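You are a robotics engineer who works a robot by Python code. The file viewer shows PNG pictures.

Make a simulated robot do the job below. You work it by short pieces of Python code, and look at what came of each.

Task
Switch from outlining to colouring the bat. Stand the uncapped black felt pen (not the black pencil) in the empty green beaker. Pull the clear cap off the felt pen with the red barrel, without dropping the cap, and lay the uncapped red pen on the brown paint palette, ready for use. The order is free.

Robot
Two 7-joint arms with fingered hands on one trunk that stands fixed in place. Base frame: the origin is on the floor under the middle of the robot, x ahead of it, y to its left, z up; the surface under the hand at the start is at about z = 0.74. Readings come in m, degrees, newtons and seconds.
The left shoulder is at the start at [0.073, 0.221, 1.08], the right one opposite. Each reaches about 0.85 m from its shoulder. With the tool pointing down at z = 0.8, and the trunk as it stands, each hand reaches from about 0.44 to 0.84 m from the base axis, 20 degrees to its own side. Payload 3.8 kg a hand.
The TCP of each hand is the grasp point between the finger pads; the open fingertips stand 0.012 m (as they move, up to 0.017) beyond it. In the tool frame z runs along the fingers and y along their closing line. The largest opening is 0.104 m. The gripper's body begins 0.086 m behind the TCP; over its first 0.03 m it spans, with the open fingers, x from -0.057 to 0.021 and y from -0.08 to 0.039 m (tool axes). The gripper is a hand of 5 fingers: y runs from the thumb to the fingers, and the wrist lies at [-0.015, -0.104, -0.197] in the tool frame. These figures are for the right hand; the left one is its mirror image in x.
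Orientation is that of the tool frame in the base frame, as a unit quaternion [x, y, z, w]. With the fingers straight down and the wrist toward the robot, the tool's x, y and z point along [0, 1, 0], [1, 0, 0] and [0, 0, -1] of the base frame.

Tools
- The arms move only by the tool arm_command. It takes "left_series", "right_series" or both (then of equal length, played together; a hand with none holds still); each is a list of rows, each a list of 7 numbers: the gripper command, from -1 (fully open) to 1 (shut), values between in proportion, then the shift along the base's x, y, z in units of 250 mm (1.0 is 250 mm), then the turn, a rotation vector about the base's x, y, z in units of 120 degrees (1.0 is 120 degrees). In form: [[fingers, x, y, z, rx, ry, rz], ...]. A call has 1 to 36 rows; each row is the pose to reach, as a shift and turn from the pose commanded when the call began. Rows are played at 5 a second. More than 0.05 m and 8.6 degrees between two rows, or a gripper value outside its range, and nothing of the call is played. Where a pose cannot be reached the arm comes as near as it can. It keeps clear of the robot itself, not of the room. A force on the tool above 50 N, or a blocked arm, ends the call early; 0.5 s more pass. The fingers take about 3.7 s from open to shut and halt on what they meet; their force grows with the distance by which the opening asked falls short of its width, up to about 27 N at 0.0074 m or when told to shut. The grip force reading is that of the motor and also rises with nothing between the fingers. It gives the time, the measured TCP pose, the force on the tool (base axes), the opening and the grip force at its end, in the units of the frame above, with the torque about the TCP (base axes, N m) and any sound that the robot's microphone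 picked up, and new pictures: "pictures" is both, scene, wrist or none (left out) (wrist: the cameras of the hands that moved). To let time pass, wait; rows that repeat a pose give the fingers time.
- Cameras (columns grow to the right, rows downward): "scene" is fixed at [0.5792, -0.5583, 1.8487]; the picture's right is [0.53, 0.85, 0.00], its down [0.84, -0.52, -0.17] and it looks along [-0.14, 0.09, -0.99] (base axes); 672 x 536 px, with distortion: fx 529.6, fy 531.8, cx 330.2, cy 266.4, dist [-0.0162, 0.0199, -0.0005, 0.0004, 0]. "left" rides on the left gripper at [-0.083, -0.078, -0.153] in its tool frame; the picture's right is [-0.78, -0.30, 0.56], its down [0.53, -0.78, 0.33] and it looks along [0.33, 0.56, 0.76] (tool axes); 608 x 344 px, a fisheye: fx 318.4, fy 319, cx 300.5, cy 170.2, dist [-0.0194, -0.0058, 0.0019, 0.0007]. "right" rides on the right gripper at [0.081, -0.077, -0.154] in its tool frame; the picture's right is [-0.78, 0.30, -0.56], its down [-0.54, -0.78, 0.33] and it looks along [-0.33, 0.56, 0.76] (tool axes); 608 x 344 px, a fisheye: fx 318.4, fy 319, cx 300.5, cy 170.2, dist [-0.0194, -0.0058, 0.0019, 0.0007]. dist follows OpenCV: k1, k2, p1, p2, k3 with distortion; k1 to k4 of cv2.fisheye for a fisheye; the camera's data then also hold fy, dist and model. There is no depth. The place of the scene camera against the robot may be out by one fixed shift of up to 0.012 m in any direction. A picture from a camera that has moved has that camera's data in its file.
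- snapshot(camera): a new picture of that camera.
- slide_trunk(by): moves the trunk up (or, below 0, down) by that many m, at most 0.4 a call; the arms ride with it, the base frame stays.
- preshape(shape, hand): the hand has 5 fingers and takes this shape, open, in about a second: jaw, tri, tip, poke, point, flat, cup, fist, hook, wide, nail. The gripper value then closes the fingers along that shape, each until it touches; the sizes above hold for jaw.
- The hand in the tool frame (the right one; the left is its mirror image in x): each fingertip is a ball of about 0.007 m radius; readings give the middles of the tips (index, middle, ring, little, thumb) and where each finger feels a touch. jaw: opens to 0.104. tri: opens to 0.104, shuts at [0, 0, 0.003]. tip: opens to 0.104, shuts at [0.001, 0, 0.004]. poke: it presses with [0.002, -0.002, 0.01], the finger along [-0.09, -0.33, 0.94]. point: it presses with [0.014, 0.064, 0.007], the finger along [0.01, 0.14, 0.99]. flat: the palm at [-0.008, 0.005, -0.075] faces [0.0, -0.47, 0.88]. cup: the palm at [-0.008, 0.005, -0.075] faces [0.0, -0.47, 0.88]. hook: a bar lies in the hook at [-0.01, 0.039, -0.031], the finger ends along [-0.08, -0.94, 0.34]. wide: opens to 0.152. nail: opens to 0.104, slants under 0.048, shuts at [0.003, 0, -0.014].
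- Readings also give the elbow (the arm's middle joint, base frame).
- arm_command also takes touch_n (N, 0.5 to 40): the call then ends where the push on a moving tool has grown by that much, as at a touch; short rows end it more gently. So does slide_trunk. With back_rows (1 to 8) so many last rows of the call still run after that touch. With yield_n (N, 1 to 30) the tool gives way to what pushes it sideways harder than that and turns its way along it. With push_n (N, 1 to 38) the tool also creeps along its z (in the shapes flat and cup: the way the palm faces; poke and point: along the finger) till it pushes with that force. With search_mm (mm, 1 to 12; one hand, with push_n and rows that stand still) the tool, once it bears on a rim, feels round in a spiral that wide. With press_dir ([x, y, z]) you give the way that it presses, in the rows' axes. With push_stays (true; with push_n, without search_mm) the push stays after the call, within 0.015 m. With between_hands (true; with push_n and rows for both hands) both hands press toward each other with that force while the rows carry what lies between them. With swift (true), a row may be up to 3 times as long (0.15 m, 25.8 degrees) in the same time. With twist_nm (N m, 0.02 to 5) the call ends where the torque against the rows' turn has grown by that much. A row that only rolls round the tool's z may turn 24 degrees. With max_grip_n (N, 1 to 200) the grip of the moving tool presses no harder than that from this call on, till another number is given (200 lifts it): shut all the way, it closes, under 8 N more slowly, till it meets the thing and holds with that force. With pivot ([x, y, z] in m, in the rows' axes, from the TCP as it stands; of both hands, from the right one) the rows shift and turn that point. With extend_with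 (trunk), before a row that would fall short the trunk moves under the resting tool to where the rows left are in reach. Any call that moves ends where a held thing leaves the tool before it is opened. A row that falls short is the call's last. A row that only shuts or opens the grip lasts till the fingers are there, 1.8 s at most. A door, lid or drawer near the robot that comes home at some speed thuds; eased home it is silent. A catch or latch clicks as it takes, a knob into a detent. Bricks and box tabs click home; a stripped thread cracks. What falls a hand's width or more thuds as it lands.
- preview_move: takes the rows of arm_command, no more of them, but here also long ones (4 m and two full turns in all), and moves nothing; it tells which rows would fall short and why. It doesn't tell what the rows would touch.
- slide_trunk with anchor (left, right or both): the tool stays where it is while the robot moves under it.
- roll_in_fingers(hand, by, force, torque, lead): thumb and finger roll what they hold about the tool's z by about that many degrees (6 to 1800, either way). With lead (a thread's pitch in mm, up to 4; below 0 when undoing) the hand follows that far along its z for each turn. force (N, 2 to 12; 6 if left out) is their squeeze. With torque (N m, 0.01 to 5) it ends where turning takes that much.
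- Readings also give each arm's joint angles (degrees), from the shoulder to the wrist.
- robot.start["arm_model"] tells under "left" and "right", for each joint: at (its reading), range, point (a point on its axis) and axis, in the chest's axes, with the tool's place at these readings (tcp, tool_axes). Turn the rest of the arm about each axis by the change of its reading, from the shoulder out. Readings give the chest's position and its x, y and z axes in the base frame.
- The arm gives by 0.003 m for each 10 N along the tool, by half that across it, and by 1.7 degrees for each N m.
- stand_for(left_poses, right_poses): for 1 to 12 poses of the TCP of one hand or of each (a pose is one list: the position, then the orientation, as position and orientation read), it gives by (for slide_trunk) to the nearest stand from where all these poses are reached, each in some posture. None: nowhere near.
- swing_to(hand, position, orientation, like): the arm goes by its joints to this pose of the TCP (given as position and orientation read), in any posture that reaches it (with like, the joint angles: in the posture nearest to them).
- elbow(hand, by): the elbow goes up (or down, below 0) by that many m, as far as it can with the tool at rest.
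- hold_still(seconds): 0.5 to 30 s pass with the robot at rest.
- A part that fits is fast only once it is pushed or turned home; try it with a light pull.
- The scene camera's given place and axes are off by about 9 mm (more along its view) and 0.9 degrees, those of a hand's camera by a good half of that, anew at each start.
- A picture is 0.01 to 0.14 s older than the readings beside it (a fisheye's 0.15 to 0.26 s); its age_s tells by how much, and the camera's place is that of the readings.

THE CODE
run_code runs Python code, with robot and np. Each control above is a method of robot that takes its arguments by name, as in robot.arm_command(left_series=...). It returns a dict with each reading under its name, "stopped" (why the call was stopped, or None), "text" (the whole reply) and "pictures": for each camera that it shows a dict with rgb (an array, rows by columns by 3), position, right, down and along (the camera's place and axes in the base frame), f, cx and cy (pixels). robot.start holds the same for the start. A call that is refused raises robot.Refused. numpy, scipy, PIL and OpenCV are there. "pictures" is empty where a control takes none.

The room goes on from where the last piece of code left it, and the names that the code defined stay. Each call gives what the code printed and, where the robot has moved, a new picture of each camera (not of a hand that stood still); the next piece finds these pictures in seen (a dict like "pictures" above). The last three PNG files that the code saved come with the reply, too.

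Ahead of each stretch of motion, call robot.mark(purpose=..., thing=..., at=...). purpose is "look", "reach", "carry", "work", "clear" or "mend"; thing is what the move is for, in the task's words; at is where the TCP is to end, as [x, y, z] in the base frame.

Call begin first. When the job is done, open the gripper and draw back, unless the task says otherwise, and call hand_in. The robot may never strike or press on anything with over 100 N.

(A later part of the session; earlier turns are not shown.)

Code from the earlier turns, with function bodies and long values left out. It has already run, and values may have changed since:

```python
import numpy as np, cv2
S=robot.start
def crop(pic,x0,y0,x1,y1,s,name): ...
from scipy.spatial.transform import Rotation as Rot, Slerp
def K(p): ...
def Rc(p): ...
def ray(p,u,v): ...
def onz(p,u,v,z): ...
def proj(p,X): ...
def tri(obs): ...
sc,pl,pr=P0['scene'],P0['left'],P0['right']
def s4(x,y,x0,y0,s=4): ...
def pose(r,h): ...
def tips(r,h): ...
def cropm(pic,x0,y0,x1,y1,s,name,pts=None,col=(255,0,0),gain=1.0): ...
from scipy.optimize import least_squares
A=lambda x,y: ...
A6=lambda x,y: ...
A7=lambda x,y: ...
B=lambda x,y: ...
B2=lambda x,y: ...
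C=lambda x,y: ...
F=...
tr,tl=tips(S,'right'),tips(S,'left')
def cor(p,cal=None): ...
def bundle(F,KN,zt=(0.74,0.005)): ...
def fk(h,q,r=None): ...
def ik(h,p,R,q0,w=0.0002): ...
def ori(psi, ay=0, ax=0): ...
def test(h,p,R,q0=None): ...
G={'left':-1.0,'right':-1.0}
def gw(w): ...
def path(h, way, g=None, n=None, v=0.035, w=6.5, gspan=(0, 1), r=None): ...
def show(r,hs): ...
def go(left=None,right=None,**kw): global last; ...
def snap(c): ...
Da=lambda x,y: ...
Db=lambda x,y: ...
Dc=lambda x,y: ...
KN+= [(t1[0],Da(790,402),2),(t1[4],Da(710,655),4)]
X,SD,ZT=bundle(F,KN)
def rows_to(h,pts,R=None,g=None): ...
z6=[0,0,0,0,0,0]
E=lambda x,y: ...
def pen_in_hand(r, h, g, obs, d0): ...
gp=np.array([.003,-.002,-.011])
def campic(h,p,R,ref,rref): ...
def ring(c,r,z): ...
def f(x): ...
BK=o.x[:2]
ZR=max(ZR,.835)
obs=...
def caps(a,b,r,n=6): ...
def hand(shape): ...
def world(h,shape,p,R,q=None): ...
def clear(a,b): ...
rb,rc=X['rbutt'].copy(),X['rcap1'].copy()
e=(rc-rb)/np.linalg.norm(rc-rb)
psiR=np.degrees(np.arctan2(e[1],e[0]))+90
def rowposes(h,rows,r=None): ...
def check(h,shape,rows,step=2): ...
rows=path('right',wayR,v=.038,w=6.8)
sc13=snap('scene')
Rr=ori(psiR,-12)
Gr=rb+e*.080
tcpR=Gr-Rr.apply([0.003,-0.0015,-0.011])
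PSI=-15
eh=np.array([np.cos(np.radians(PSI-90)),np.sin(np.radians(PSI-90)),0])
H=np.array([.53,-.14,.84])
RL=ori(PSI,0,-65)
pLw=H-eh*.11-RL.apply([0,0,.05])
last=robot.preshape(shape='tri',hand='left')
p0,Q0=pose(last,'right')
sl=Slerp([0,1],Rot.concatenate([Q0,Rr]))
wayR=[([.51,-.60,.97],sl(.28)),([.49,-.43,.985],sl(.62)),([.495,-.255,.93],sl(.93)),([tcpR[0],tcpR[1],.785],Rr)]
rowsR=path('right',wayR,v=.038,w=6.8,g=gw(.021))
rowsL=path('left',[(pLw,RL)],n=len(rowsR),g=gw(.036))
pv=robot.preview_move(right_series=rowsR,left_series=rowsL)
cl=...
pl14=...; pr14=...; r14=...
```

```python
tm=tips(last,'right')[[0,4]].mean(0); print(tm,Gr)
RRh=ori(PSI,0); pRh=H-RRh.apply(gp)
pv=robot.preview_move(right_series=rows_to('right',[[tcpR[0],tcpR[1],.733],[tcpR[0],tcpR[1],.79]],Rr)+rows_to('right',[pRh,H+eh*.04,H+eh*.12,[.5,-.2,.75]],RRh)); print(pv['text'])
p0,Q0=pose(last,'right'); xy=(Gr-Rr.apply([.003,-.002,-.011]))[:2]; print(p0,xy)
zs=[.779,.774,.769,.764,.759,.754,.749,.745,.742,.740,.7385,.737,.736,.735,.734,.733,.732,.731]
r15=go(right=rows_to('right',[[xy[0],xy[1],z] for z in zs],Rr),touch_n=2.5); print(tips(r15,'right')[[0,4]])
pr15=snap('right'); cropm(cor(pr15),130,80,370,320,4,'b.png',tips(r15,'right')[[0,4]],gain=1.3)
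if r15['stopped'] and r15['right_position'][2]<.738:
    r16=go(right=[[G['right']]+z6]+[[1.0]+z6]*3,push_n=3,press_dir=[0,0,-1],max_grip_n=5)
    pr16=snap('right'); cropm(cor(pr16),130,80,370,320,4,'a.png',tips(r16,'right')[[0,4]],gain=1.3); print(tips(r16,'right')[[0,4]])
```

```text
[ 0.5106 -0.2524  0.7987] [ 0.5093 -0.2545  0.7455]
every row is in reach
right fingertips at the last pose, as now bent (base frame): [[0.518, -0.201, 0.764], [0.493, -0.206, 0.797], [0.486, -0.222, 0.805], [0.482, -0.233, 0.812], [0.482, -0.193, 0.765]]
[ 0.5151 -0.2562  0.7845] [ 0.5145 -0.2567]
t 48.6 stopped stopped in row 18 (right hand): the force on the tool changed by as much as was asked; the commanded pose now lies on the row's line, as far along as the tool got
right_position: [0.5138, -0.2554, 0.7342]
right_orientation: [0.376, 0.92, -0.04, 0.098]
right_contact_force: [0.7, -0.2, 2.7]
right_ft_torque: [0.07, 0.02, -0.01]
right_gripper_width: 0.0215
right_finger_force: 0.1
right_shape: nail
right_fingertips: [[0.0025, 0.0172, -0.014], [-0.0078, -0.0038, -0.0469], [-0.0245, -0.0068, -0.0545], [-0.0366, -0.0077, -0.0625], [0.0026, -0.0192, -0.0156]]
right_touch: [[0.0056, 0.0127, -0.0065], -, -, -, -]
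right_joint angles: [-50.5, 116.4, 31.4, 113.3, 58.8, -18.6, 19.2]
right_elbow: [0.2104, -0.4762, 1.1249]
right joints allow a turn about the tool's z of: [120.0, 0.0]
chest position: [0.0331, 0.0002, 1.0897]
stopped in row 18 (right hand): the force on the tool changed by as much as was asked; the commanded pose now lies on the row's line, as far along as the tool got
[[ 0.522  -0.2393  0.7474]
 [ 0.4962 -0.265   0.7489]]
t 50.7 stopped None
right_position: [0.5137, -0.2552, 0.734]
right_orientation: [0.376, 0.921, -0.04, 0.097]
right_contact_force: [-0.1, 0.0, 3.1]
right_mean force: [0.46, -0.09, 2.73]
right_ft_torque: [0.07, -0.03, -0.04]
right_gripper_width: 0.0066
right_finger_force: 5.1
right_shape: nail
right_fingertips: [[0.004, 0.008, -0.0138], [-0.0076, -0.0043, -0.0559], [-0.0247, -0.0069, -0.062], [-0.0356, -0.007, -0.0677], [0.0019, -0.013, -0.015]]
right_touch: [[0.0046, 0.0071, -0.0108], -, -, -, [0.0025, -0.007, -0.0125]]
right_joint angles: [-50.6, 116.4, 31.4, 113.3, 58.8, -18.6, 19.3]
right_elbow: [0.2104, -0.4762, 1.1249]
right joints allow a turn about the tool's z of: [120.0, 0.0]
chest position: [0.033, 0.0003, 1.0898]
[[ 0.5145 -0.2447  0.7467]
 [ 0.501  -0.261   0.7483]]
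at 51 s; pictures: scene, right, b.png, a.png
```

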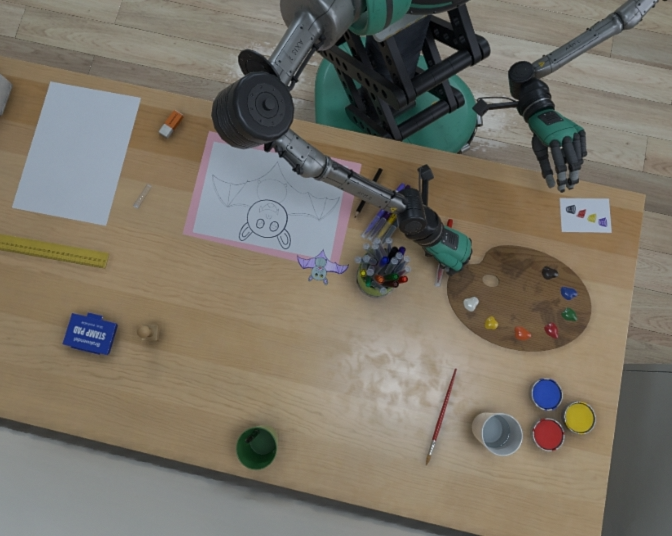

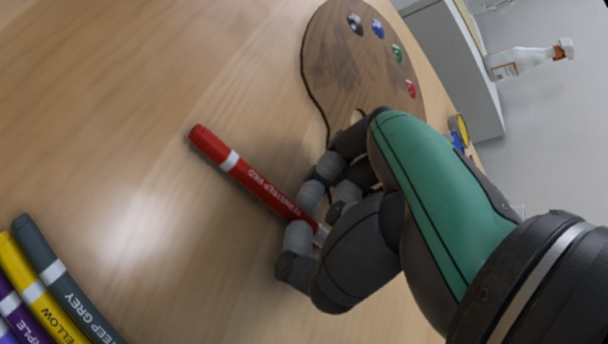

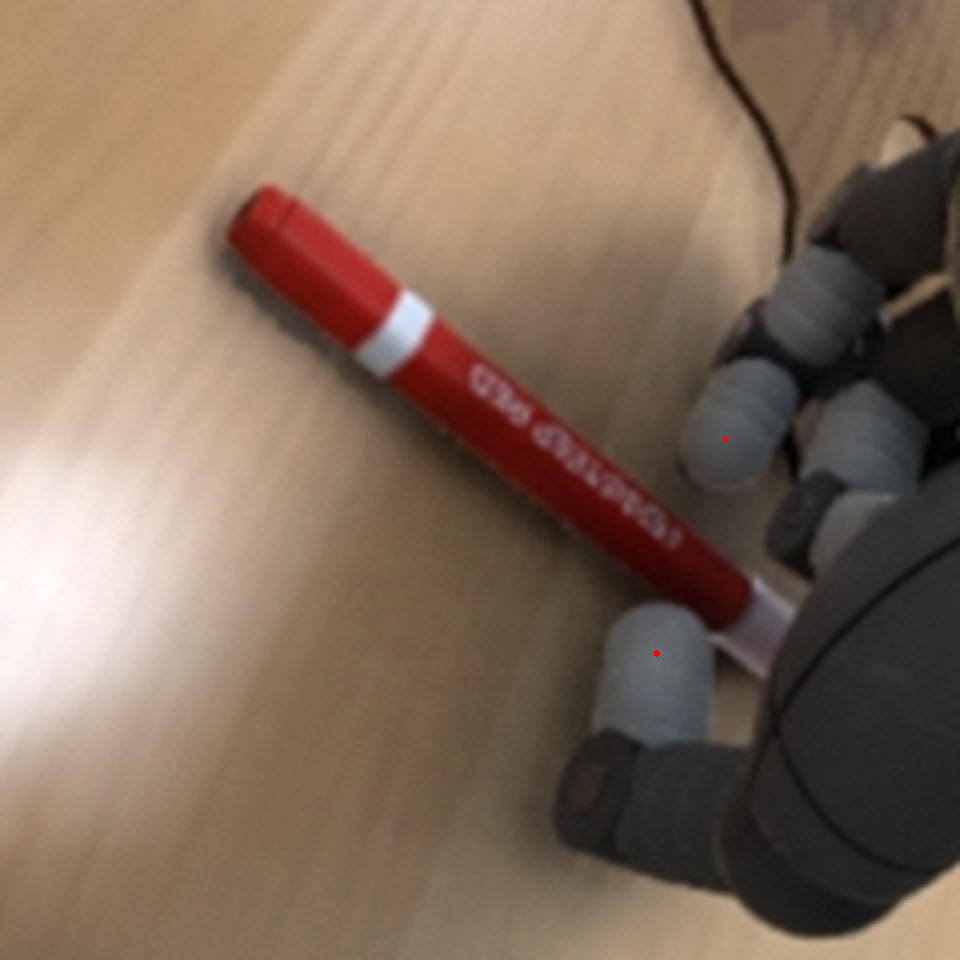

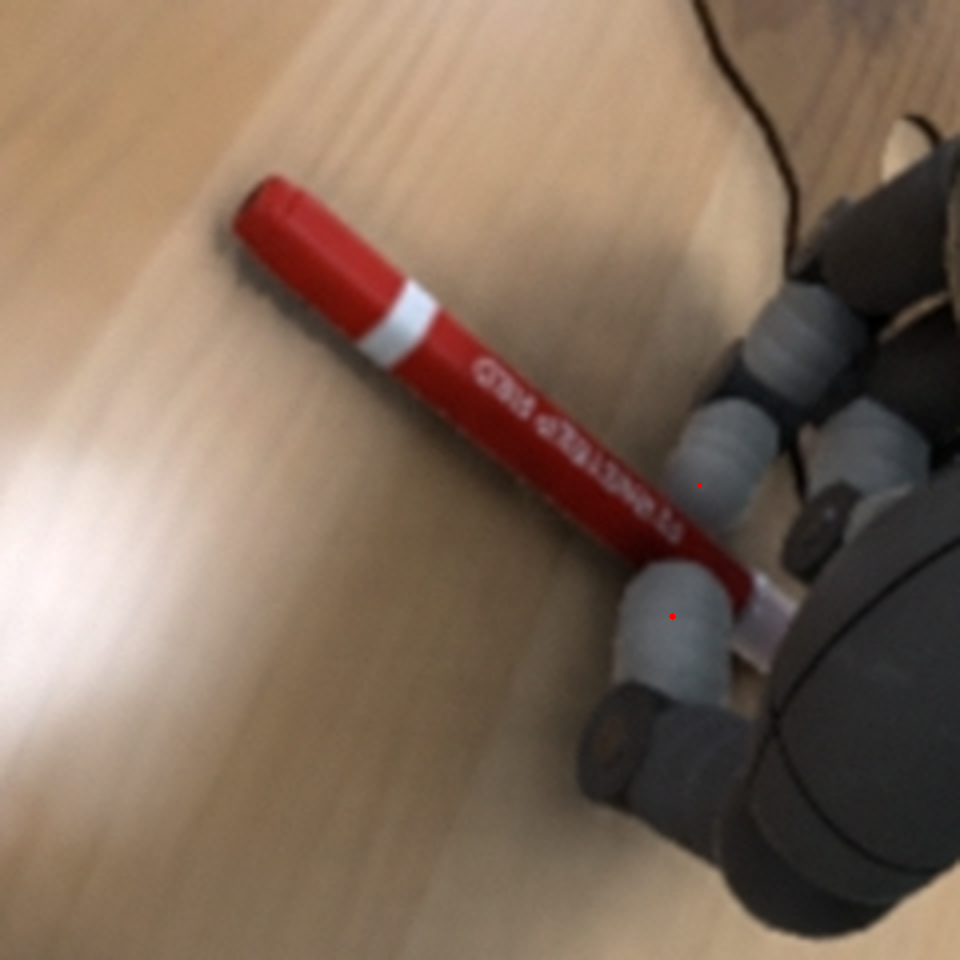

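```python
RRh=ori(PSI,-3); pRh=H-RRh.apply(gp)
p0,Q0=pose(last,'right')
rows=path('right',[(p0+[0,.001,.035],Q0),(pRh,RRh)],v=.009,w=5.5)
pv=robot.preview_move(right_series=rows); print(len(rows),pv['text']); check('right','nail',rows,3)
WL=world('left','tri',*pose(last,'left'),last['left_joint angles']); print(min(clear(world('right','nail',*a),WL)[0] for a in rowposes('right',rows)))
if pv['text'].startswith('every'):
    robot.mark(purpose='carry',thing='red felt pen to the left hand',at=list(map(float,pRh)))
    r17=go(right=rows)
    pr17,pl17,sc17=snap('right'),snap('left'),snap('scene'); p,R=pose(r17,'right')
    mk=np.vstack([tips(r17,'right')[[0,4]],tips(r17,'left')[[0,1,4]],p+R.apply(gp)])
    cropm(cor(pr17),60,40,380,320,4,'a.png',mk,gain=1.3); cropm(cor(pl17),260,60,560,320,4,'b.png',mk,gain=1.4); cropm(cor(sc17),470,130,610,300,6,'c.png',mk,gain=1.3)
```

```text
24 every row is in reach
right fingertips at the last pose, as now bent (base frame): [[0.54, -0.142, 0.842], [0.526, -0.148, 0.884], [0.519, -0.164, 0.891], [0.516, -0.174, 0.898], [0.52, -0.138, 0.844]]
0 [ 0.5137 -0.2552  0.735 ] [-51. 116.  31. 113.  59. -19.  19.] 0.0 el [ 0.2115 -0.4752  1.124 ] pot 0.0163 minz 0.74
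3 [ 0.5137 -0.255   0.7497] [-47. 116.  30. 115.  63. -20.  16.] 0.0 el [ 0.2065 -0.4764  1.1319] pot 0.02 minz 0.755
6 [ 0.5137 -0.2539  0.7716] [-42. 115.  29. 117.  66. -23.  16.] 0.0 el [ 0.1973 -0.4798  1.1381] pot 0.0273 minz 0.777
9 [ 0.5148 -0.2465  0.7886] [-45. 113.  35. 120.  55. -33.  37.] 0.0 el [ 0.1943 -0.4825  1.132 ] pot 0.0453 minz 0.794
12 [ 0.5173 -0.2303  0.8041] [-47. 116.  41. 123.  50. -43.  56.] 0.0 el [ 0.2082 -0.4746  1.1365] pot 0.072 minz 0.81
15 [ 0.5211 -0.2063  0.8168] [-49. 122.  46. 123.  49. -53.  73.] 0.0 el [ 0.2347 -0.4558  1.1467] pot 0.1031 minz 0.822
18 [ 0.526  -0.1755  0.8256] [-51. 131.  51. 121.  53. -62.  88.] 0.0 el [ 0.2677 -0.4257  1.1568] pot 0.1305 minz 0.831
21 [ 0.5302 -0.1493  0.8289] [-53. 138.  54. 118.  57. -68.  98.] 0.0 el [ 0.2922 -0.3973  1.1608] pot 0.1516 minz 0.835
23 [ 0.531  -0.144   0.8292] [-54. 140.  55. 117.  58. -69. 100.] 0.0 el [ 0.2968 -0.3914  1.1612] pot 0.1561 minz 0.835
0.0428
t 55.7 stopped None
right_position: [0.5312, -0.1451, 0.8279]
right_orientation: [0.792, 0.61, -0.02, 0.018]
right_contact_force: [-0.1, -0.3, -1.4]
right_ft_torque: [0.01, -0.02, 0.07]
right_gripper_width: 0.0045
right_finger_force: 3.5
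right_shape: nail
right_fingertips: [[0.0045, 0.0077, -0.0127], [-0.0085, -0.0031, -0.0541], [-0.0252, -0.0058, -0.0604], [-0.0364, -0.0066, -0.0672], [0.0022, -0.0129, -0.0147]]
right_touch: [[0.0007, 0.0032, -0.0089], -, -, -, [0.0012, -0.0069, -0.0099]]
right_joint angles: [-53.9, 139.4, 54.9, 117.4, 57.5, -69.6, 99.6]
right_elbow: [0.2946, -0.3922, 1.1621]
right joints allow a turn about the tool's z of: [30.0, -140.0]
chest position: [0.0336, 0.0004, 1.0894]
at 56 s; pictures: scene, right, a.png, b.png, c.png
```

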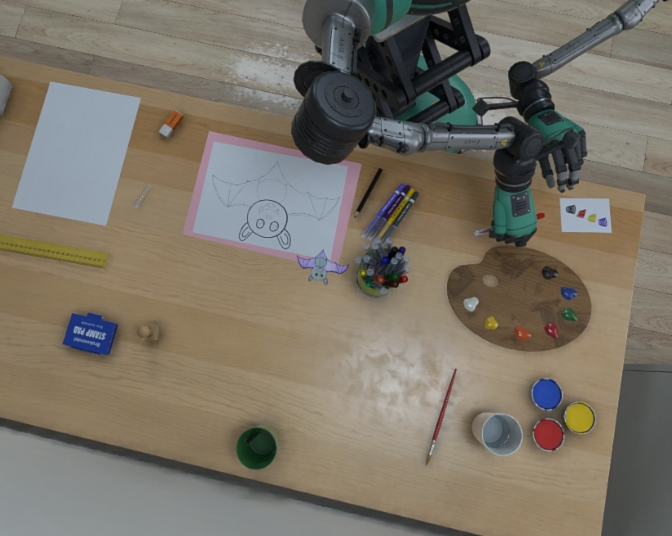

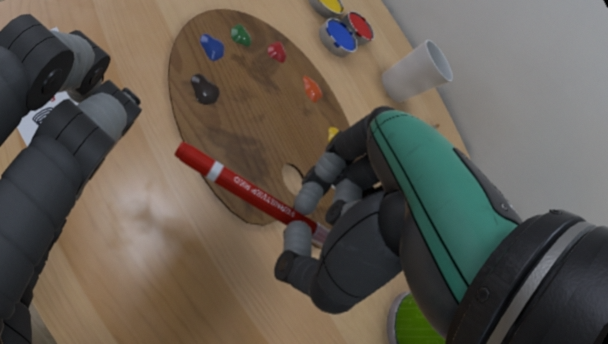

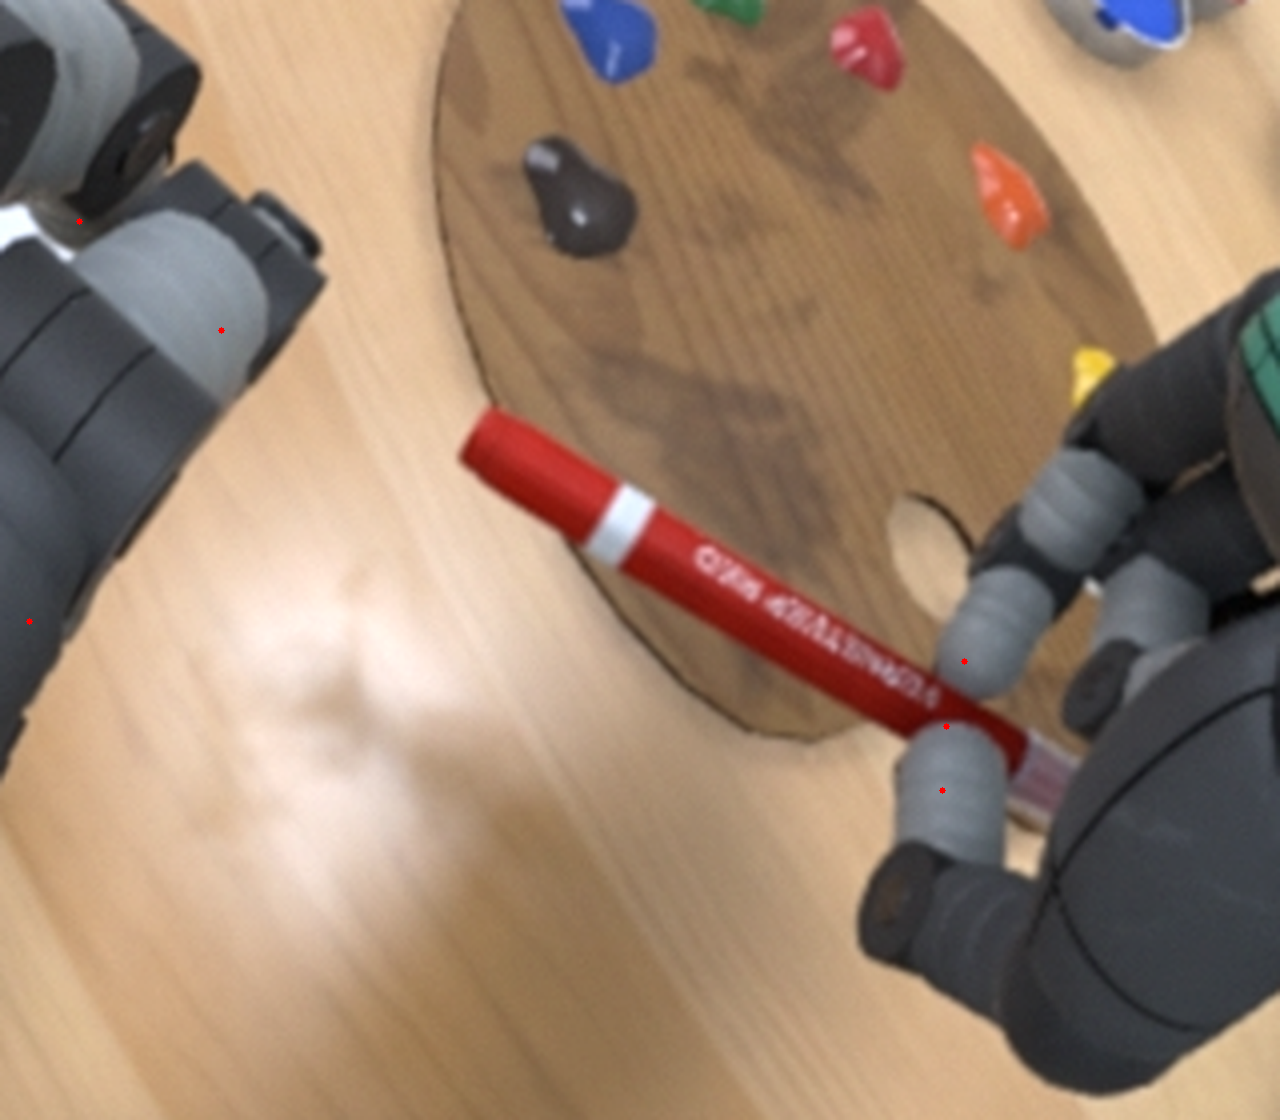

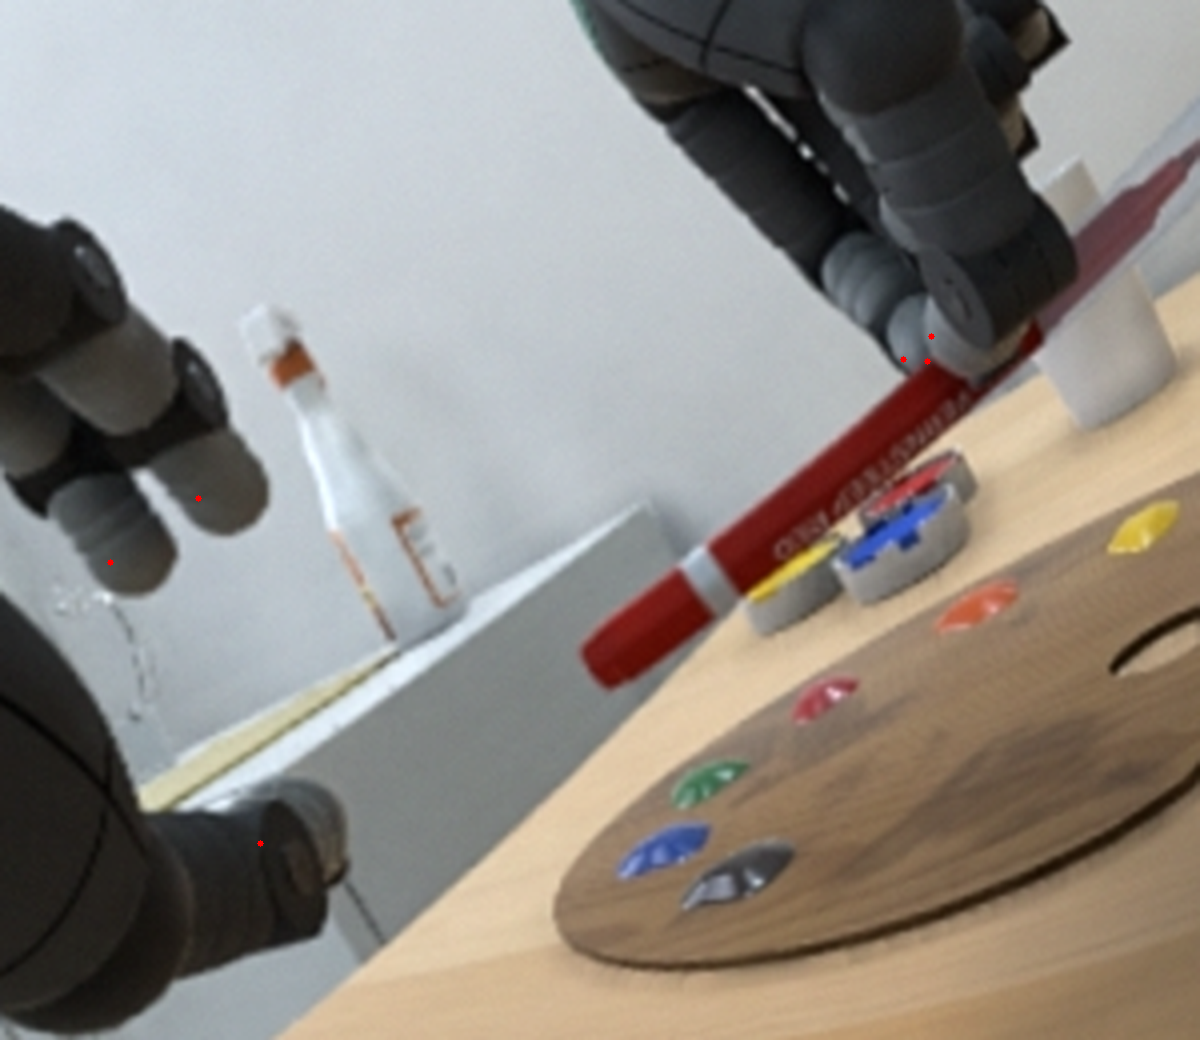

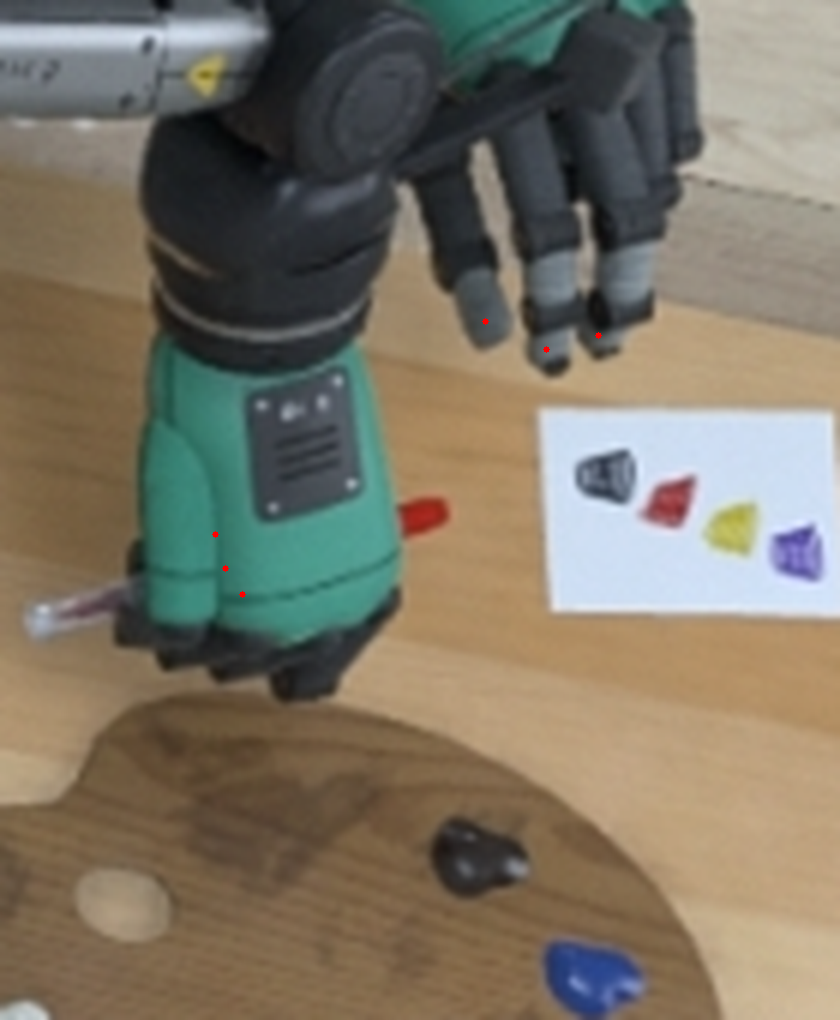

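```python
Ra=lambda x,y:(pr17,*s4(x,y,60,40,4)); La=lambda x,y:(pl17,*s4(x,y,260,60,4)); Sa=lambda x,y:(sc17,*s4(x,y,470,130,6))
F['hb']=(None,[Ra(475,432),La(594,671),Sa(449,510)]); F['hring']=(None,[Ra(620,526),La(708,582)])
F['blackb'][1]+= [Ra(583,200),La(740,876)]; F['orange'][1]+=[Ra(1008,197),La(977,608)]; F['redb'][1]+=[Ra(868,48),La(825,701)]; F['yellow'][1]+=[La(1144,527)]
R14=lambda x,y:(pr14,*s4(x,y,130,60,4))
F['rbutt'][1].append(R14(104,386)); F['rring'][1].append(R14(223,479)); F['rcap0'][1].append(R14(528,703))
tl=tips(r17,'left'); tr=tips(r17,'right')
KN+=[(tl[0],La(223,490),3),(tl[1],La(132,551),3),(tl[4],La(287,836),4),(tr[0],La(921,337),3),(tl[4],Sa(486,320),1)]
X,SD,zt=bundle(F,KN,zt=(.7405,.001))
hb,hr=X['hb'],X['hring']; p,R=pose(r17,'right'); pin=p+R.apply([.002,-.002,-.0095])
print(hb,hr,pin,SD['hb']); ep=(pin-hb)/np.linalg.norm(pin-hb); print(ep,np.linalg.norm(pin-hb),(hr-hb)/np.linalg.norm(hr-hb),R.inv().apply(-ep))
mk=np.vstack([tr[[0,4]],tl[[0,1,4]]]+[hb+ep*s for s in (0,.024,.05,.092,.147)])
cropm(cor(pr17),60,40,380,320,3,'a.png',mk,gain=1.3); cropm(cor(pl17),260,40,608,320,3,'b.png',mk,gain=1.4); cropm(cor(sc17),470,130,610,300,5,'c.png',mk,gain=1.3)
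```

```text
Traceback (most recent call last):
  File "code27", line 4, in <module>
    F['blackb'][1]+= [Ra(583,200),La(740,876)]; F['orange'][1]+=[Ra(1008,197),La(977,608)]; F['redb'][1]+=[Ra(868,48),La(825,701)]; F['yellow'][1]+=[La(1144,527)]
    ~~~~~~~~~~~^^^
TypeError: 'tuple' object does not support item assignment
at 56 s; pictures: none, as the robot has not moved
```

```python
print(len(F['blackb'][1]))
F['orange'][1].extend([Ra(1008,197),La(977,608)]); F['redb'][1].extend([Ra(868,48),La(825,701)]); F['yellow'][1].extend([La(1144,527)])
R14=lambda x,y:(pr14,*s4(x,y,130,60,4))
F['rbutt'][1].append(R14(104,386)); F['rring'][1].append(R14(223,479)); F['rcap0'][1].append(R14(528,703))
tl=tips(r17,'left'); tr=tips(r17,'right')
KN+=[(tl[0],La(223,490),3),(tl[1],La(132,551),3),(tl[4],La(287,836),4),(tr[0],La(921,337),3),(tl[4],Sa(486,320),1)]
X,SD,zt=bundle(F,KN,zt=(.7405,.001))
hb,hr=X['hb'],X['hring']; p,R=pose(r17,'right'); pin=p+R.apply([.002,-.002,-.0095])
print(hb,hr,pin,SD['hb']); ep=(pin-hb)/np.linalg.norm(pin-hb); print(ep,np.linalg.norm(pin-hb),(hr-hb)/np.linalg.norm(hr-hb),R.inv().apply(-ep))
mk=np.vstack([tr[[0,4]],tl[[0,1,4]]]+[hb+ep*s for s in (0,.024,.05,.092,.147)])
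pr17b,pl17b=snap('right'),snap('left')
cropm(cor(pr17b),60,40,380,320,3,'a.png',mk,gain=1.3); cropm(cor(pl17b),260,40,608,320,3,'b.png',mk,gain=1.4); cropm(cor(sc17),470,130,610,300,5,'c.png',mk,gain=1.3)
```

```text
5
cost 57.42006614124554 264 table 0.739418656167941 0.0005821984088335962
scene [-0.0076 -0.0092  0.0179] [-0.0765 -0.3632  0.1795]
left [-0.0106  0.0078  0.0197] [ 0.1558  0.3862 -0.4639]
right [ 0.0034  0.0022 -0.0047] [-0.1277  0.2172  0.3721]
known res [-0.3514 -0.3373 -0.304  -0.8305 -0.1083 -0.6456 -0.3114 -0.1164  0.5699 -0.3009  0.7279 -0.5309  0.4233 -0.0944  0.6375  0.1867  0.8032 -0.8301 -0.3542
 -0.9384  0.2068 -0.2132  0.5044 -1.5276 -0.3219 -0.0542 -0.4713  0.3676  0.069   0.5101  0.6606  1.2267  0.3848 -0.9228]
[ 0.5529 -0.068   0.8272] [ 0.5461 -0.0904  0.83  ] [ 0.5299 -0.1422  0.8373] [0.0008 0.0005 0.0007]
[-0.2944 -0.947   0.1285] 0.07835153755023297 [-0.2898 -0.9499  0.1167] [0.9963 0.0425 0.0753]
at 56 s; pictures: a.png, b.png, c.png
```

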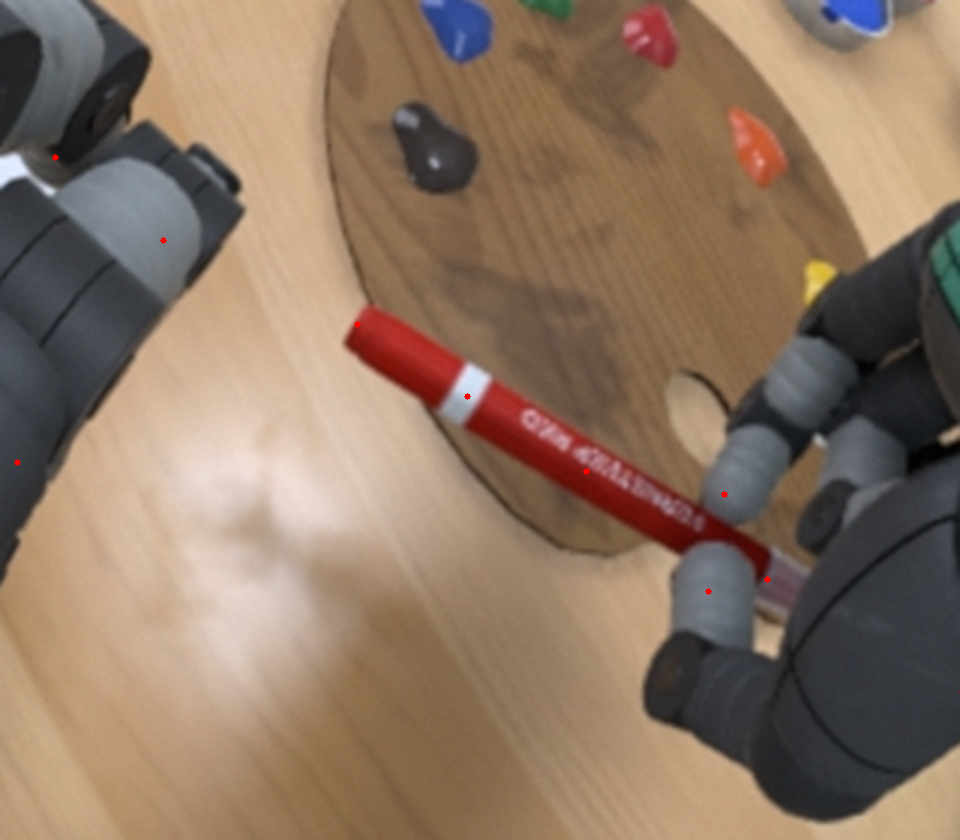

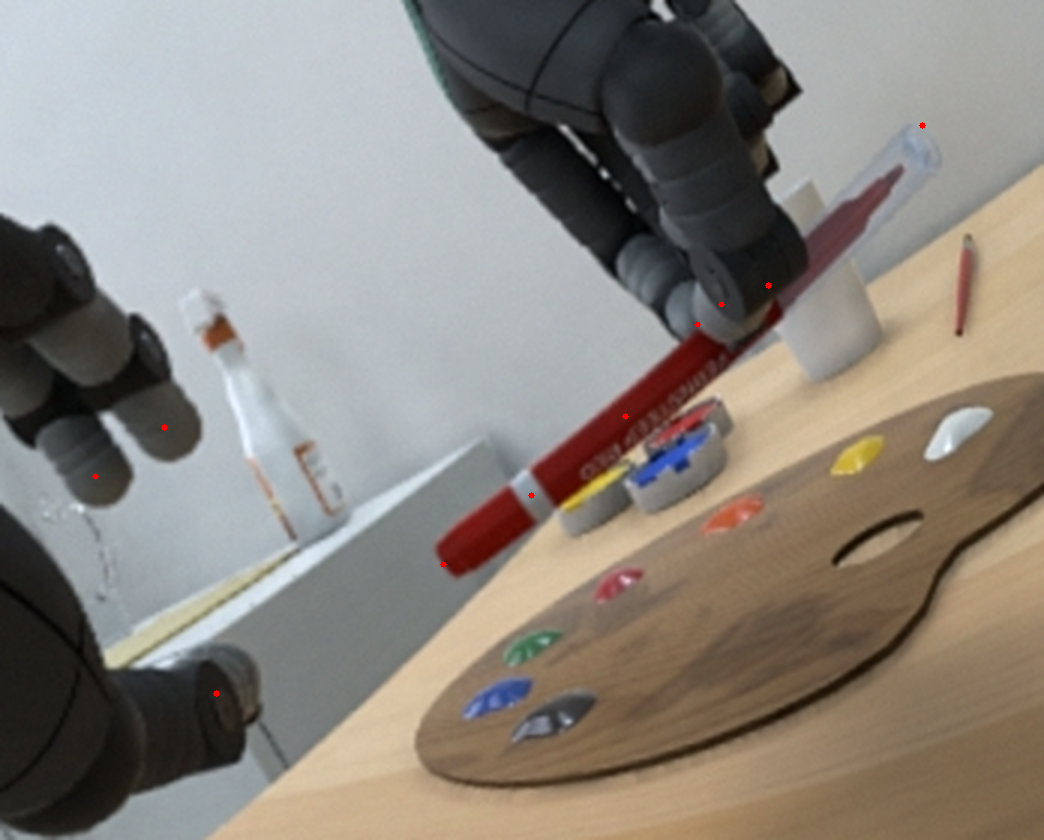

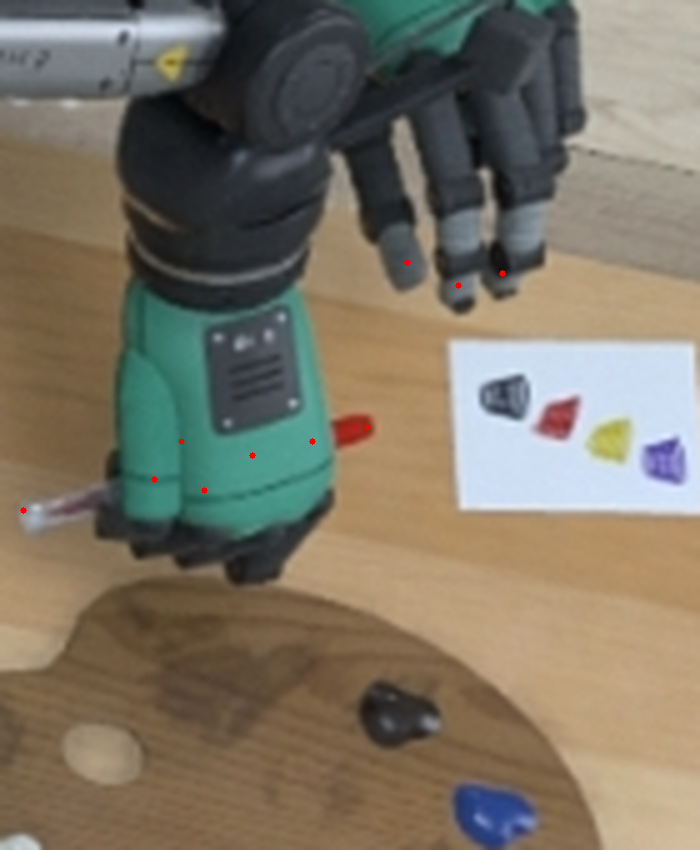

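```python
ce,er=tri([(cor(pl17b),*s4(924,145,260,40,3)),(cor(sc17),*s4(25,624,470,130,6))]); print(ce,er,np.linalg.norm(ce-hb))
ep=(ce-hb)/np.linalg.norm(ce-hb); ep=ep+(hr-hb)/np.linalg.norm(hr-hb)*.3+(pin-hb)/np.linalg.norm(pin-hb)*.3; ep/=np.linalg.norm(ep); print(ep)
def align(R,a,b):
    a=R.apply(a); ax=np.cross(a,b); return Rot.from_rotvec(ax/np.linalg.norm(ax)*np.arctan2(np.linalg.norm(ax),a@b))*R
RLg=align(RL,[-1.,0,0],ep); pLg=hb+ep*.031-RLg.apply([0,-.0005,.0015])
rows=path('left',[(pLg-RLg.apply([-.006,0,.028]),RLg),(pLg,RLg)],v=.013,w=4)
WR=world('right','nail',*pose(last,'right'),last['right_joint angles']); print([clear(WR,world('left','tri',*a))[0] for a in rowposes('left',rows)])
pv=robot.preview_move(left_series=rows); print(len(rows),pv['text'])
if pv['text'].startswith('every') and clear(WR,world('left','tri',pLg,RLg))[0]>.005:
    robot.mark(purpose='reach',thing='red barrel of the felt pen',at=list(map(float,pLg)))
    r18=go(left=rows); show(r18,['right'])
    pr18,pl18,sc18=snap('right'),snap('left'),snap('scene')
    mk=np.vstack([tips(r18,'left')[[0,1,4]]]+[hb+ep*s for s in (0,.024,.05,.092,.147)])
    cropm(cor(pr18),100,60,380,300,4,'a.png',mk,gain=1.3); cropm(cor(pl18),240,60,520,320,4,'b.png',mk,gain=1.4); cropm(cor(sc18),470,150,590,270,7,'c.png',mk,gain=1.3)
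```

```text
[ 0.5127 -0.2082  0.8421] [0.0007795674755069623, 0.0007795674755068761] 0.14662269606484615
[-0.2809 -0.9535  0.1095]
[0.0416, 0.0431, 0.0453, 0.0352, 0.0268, 0.0199, 0.0143, 0.0102, 0.0089, 0.0085]
10 every row is in reach
left fingertips at the last pose, as now bent (base frame): [[0.555, -0.108, 0.856], [0.56, -0.091, 0.854], [0.5, -0.057, 0.848], [0.497, -0.044, 0.849], [0.535, -0.098, 0.809]]
t 58.0 stopped None
left_position: [0.5428, -0.0972, 0.8324]
left_orientation: [0.656, 0.527, 0.287, 0.458]
left_contact_force: [0.2, 0.1, -0.2]
left_ft_torque: [0.01, -0.01, 0.0]
left_gripper_width: 0.0352
left_finger_force: 0.1
left_shape: tri
left_fingertips: [[-0.0088, 0.0255, 0.0036], [0.0089, 0.0251, 0.0043], [0.0254, -0.0069, -0.0559], [0.0371, -0.0077, -0.0617], [-0.0005, -0.0256, 0.0022]]
left_joint angles: [73.4, 18.5, -106.5, 100.9, -49.5, -81.3, 116.4]
left_elbow: [0.3185, 0.2866, 0.9345]
left joints allow a turn about the tool's z of: [140.0, -120.0]
chest position: [0.0335, 0.0001, 1.0894]
t 58.0 stopped None
right_position: [0.531, -0.1454, 0.8277]
right_orientation: [0.792, 0.61, -0.02, 0.018]
right_contact_force: [0.3, -0.3, 0.6]
right_ft_torque: [0.01, -0.01, -0.02]
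right_gripper_width: 0.0045
right_finger_force: 3.5
right_shape: nail
right_fingertips: [[0.0045, 0.0077, -0.0127], [-0.0085, -0.0031, -0.0541], [-0.0252, -0.0058, -0.0604], [-0.0364, -0.0066, -0.0672], [0.0022, -0.0129, -0.0147]]
right_touch: [[0.0015, 0.0026, -0.009], -, -, -, [0.0015, -0.0069, -0.0098]]
right_joint angles: [-53.9, 139.4, 54.8, 117.4, 57.5, -69.5, 99.5]
right_elbow: [0.2946, -0.3922, 1.1621]
chest position: [0.0335, 0.0001, 1.0894]
at 58 s; pictures: scene, left, a.png, b.png, c.png
```

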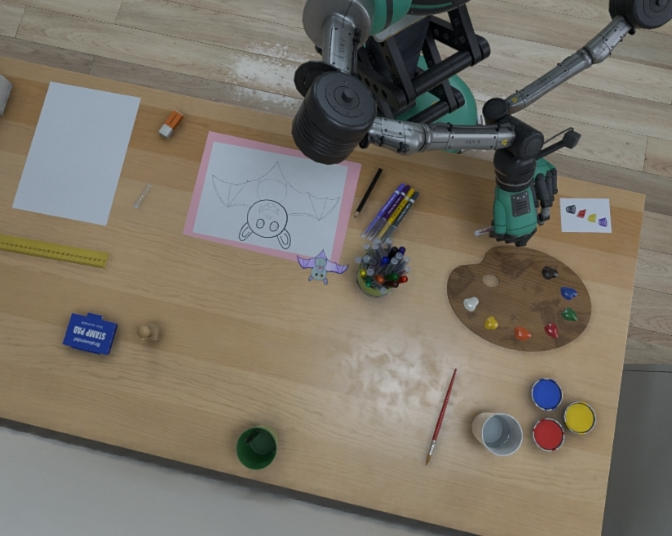

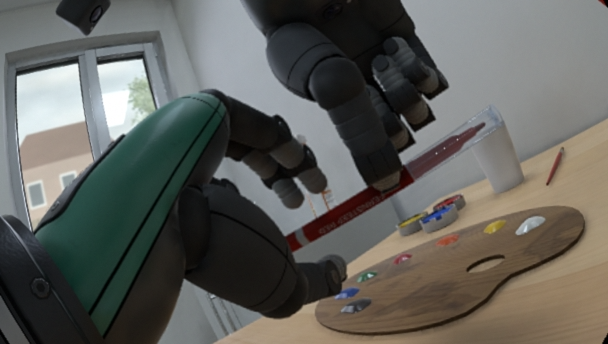

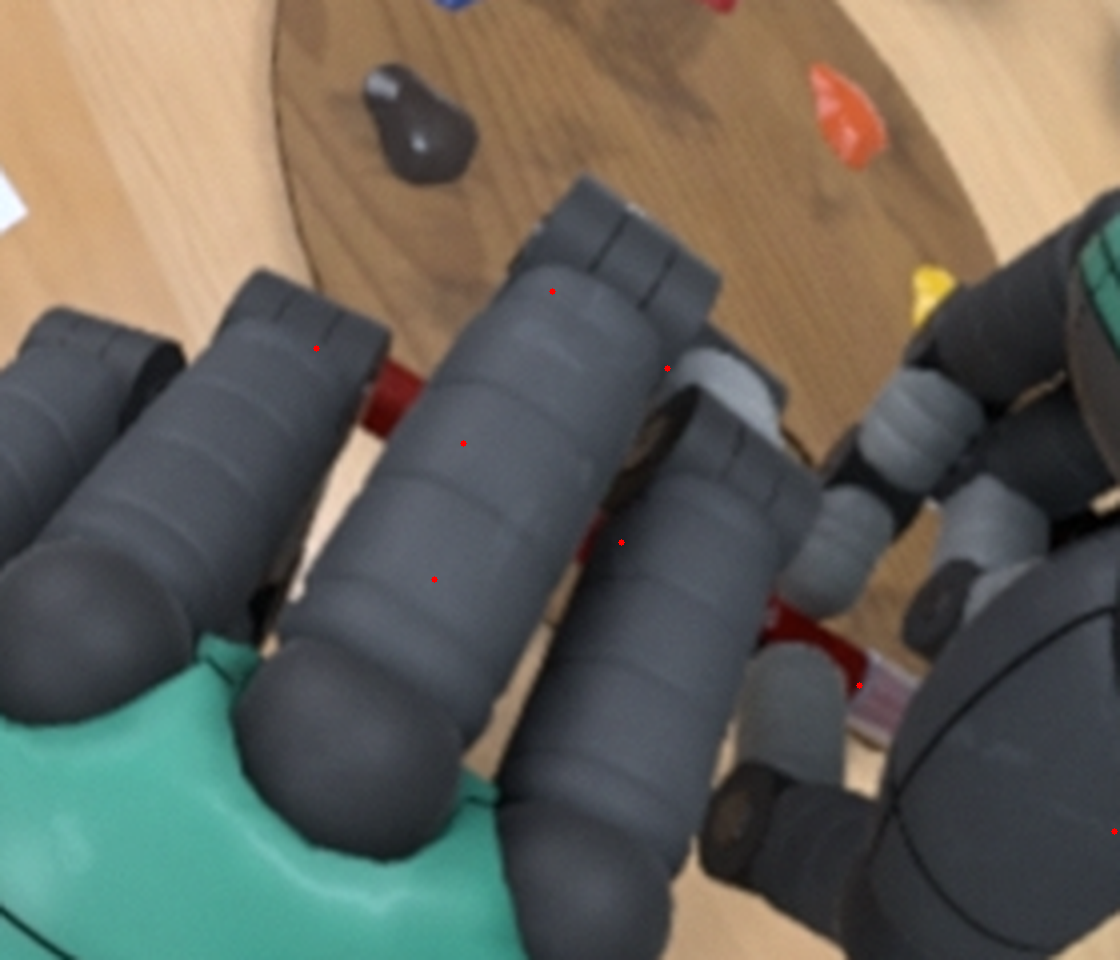

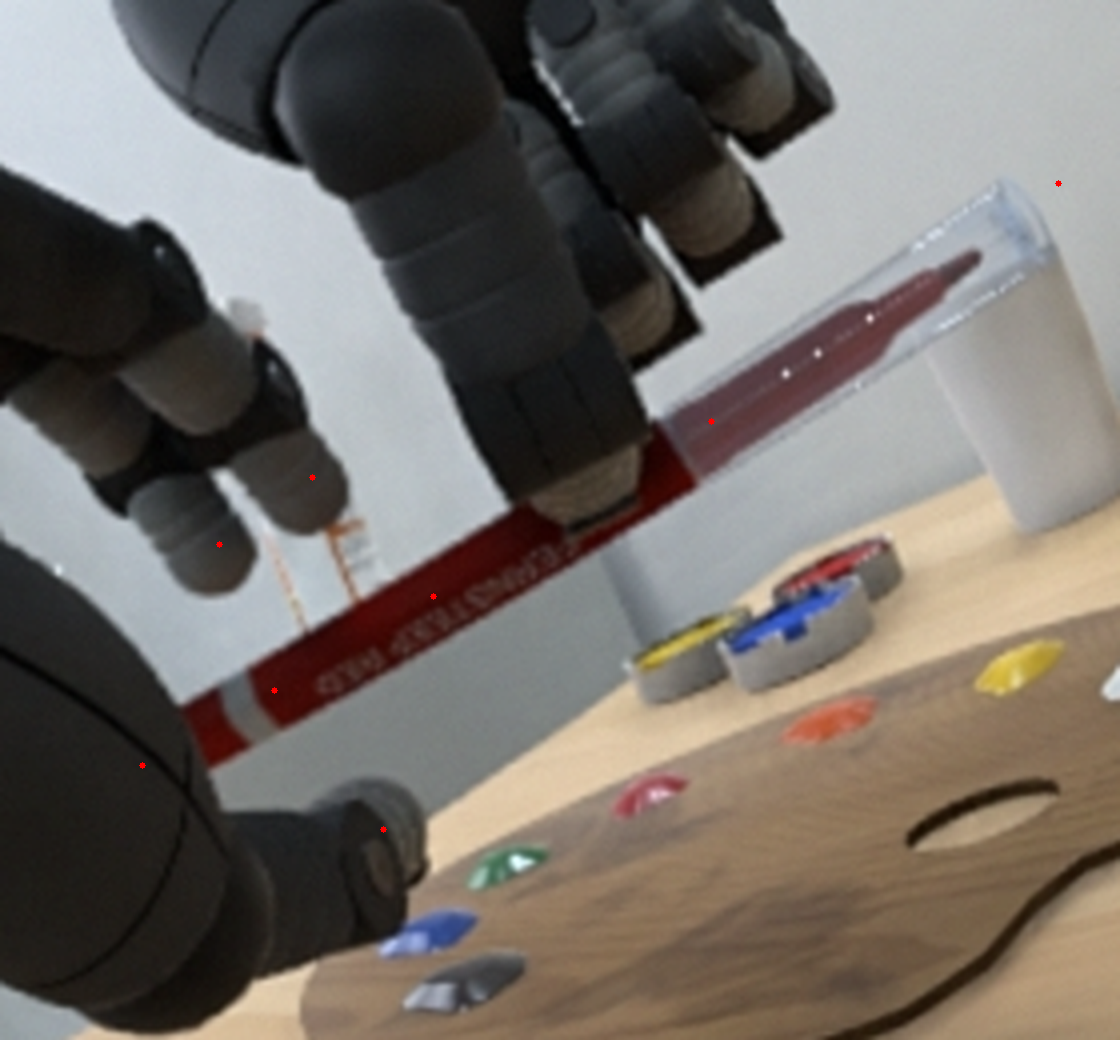

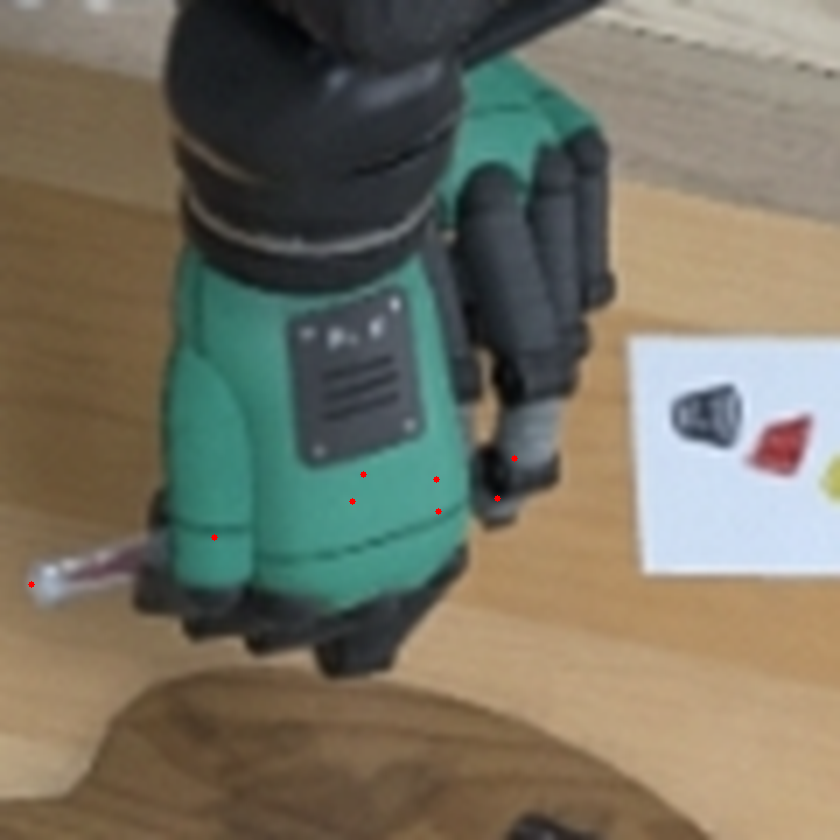

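```python
def pen_from_cam(pic,obs_,b0,e0):
    c=cor(pic)
    def f(x):
        d_=x[3:]/np.linalg.norm(x[3:])
        return np.concatenate([proj(c,x[:3]+d_*s)[0]-uv for s,uv in obs_]+[(x[3:]-e0)/.03])
    o=least_squares(f,np.r_[b0,e0],x_scale=.01); return o.x[:3],o.x[3:]/np.linalg.norm(o.x[3:]),o.fun
print([np.linalg.norm(X[n]-X['rbutt']) for n in ('rring','rcap0','rcap1')])
Lb=lambda x,y:np.array(s4(x,y,240,60,4))
b_,e_,fu=pen_from_cam(pl18,[(.0235,Lb(248,706)),(.0915,Lb(683,448)),(.1465,Lb(1030,220))],hb,ep)
p,R=pose(r18,'left'); print(fu); print('cam',R.inv().apply(b_+e_*.031-p),R.inv().apply(e_)); print('kin',R.inv().apply(hb+ep*.031-p),R.inv().apply(ep))
for n,uv in dict(yellow=(1019,667),orange=(830,720),redb=(650,796)).items(): print(n,proj(cor(pl18),X[n])[0]-Lb(*uv))
for nm,r_,pc in (('0',S,pl),('14',r14,pl14),('17',r17,pl17),('18',r18,pl18)):
    p_,R_=pose(r_,'left'); print(nm,R_.inv().apply(pc['position']-p_),R_.inv().apply(pc['along']),fk('left',r_['left_joint angles'],r_)[0]-p_)
```

```text
[np.float64(0.024000580033216295), np.float64(0.09208653532658853), np.float64(0.14727451812003767)]
[ 0.1938 -0.1013 -0.2909  0.3054  0.146  -0.2324  0.527  -0.1883 -0.422 ]
cam [ 0.0048 -0.0007  0.0033] [-0.9998 -0.002   0.0181]
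kin [ 0.0003 -0.001   0.0021] [-1.      0.0026 -0.0024]
yellow [ 0.6991 -1.7774]
orange [ 0.5815 -0.7464]
redb [-0.0204 -1.2016]
0 [-0.082  -0.0758 -0.1549] [0.3357 0.5538 0.762 ] [ 0.0007  0.0006 -0.    ]
14 [-0.0844 -0.0751 -0.1524] [0.3355 0.5548 0.7613] [ 0.0001 -0.0003  0.0015]
17 [-0.0842 -0.0752 -0.1524] [0.3345 0.5554 0.7613] [ 0.0003 -0.0007  0.0023]
18 [-0.0818 -0.0764 -0.154 ] [0.3327 0.5548 0.7626] [-0.0011 -0.0007  0.0006]
at 58 s; pictures: none, as the robot has not moved
```

```python
dv=list(map(float,R.apply([0,0,.002])/.25))
r19=go(left=[[gw(.026)]+dv+[0,0,0],[gw(.018)]+dv+[0,0,0],[1.0]+dv+[0,0,0],[1.0]+dv+[0,0,0],[1.0]+dv+[0,0,0]],max_grip_n=20); show(r19,['right'])
pl19=snap('left'); cropm(cor(pl19),240,60,520,320,4,'b.png',tips(r19,'left')[[0,1,4]],gain=1.4)
```

```text
t 60.3 stopped stopped in row 5 (left hand): the held thing left the tool; the commanded pose is now the measured one
left_position: [0.545, -0.0979, 0.8323]
left_orientation: [0.656, 0.527, 0.287, 0.458]
left_contact_force: [0.9, 0.1, -0.1]
left_mean force: [0.13, 0.04, 0.21]
left_ft_torque: [0.03, 0.0, -0.02]
left_gripper_width: 0.0078
left_finger_force: 0.1
left_shape: tri
left_fingertips: [[-0.0077, 0.0154, 0.0047], [0.0093, 0.0052, 0.0032], [0.0254, -0.0069, -0.0559], [0.036, -0.0084, -0.0621], [-0.0011, -0.0102, 0.0025]]
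left_joint angles: [73.4, 18.4, -106.3, 100.4, -49.5, -81.0, 116.6]
left_elbow: [0.3185, 0.2866, 0.9345]
left joints allow a turn about the tool's z of: [140.0, -120.0]
chest position: [0.0335, 0.0001, 1.0894]
stopped in row 5 (left hand): the held thing left the tool; the commanded pose is now the measured one
t 60.3 stopped stopped in row 5 (left hand): the held thing left the tool; the commanded pose is now the measured one
right_position: [0.531, -0.1455, 0.8278]
right_orientation: [0.792, 0.61, -0.02, 0.018]
right_contact_force: [0.6, 0.2, -0.7]
right_mean force: [-0.28, 0.02, 0.23]
right_ft_torque: [0.03, -0.03, 0.01]
right_gripper_width: 0.0043
right_finger_force: 3.4
right_shape: nail
right_fingertips: [[0.0045, 0.0077, -0.0127], [-0.0085, -0.0031, -0.0541], [-0.0252, -0.0058, -0.0604], [-0.0364, -0.0066, -0.0672], [0.0022, -0.0129, -0.0147]]
right_touch: [[-0.0007, 0.002, -0.0072], -, -, -, [0.0023, -0.0063, -0.0105]]
right_joint angles: [-53.9, 139.3, 54.8, 117.4, 57.5, -69.5, 99.5]
right_elbow: [0.2946, -0.3922, 1.1621]
chest position: [0.0335, 0.0001, 1.0894]
stopped in row 5 (left hand): the held thing left the tool; the commanded pose is now the measured one
at 60 s; pictures: scene, left, b.png
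```

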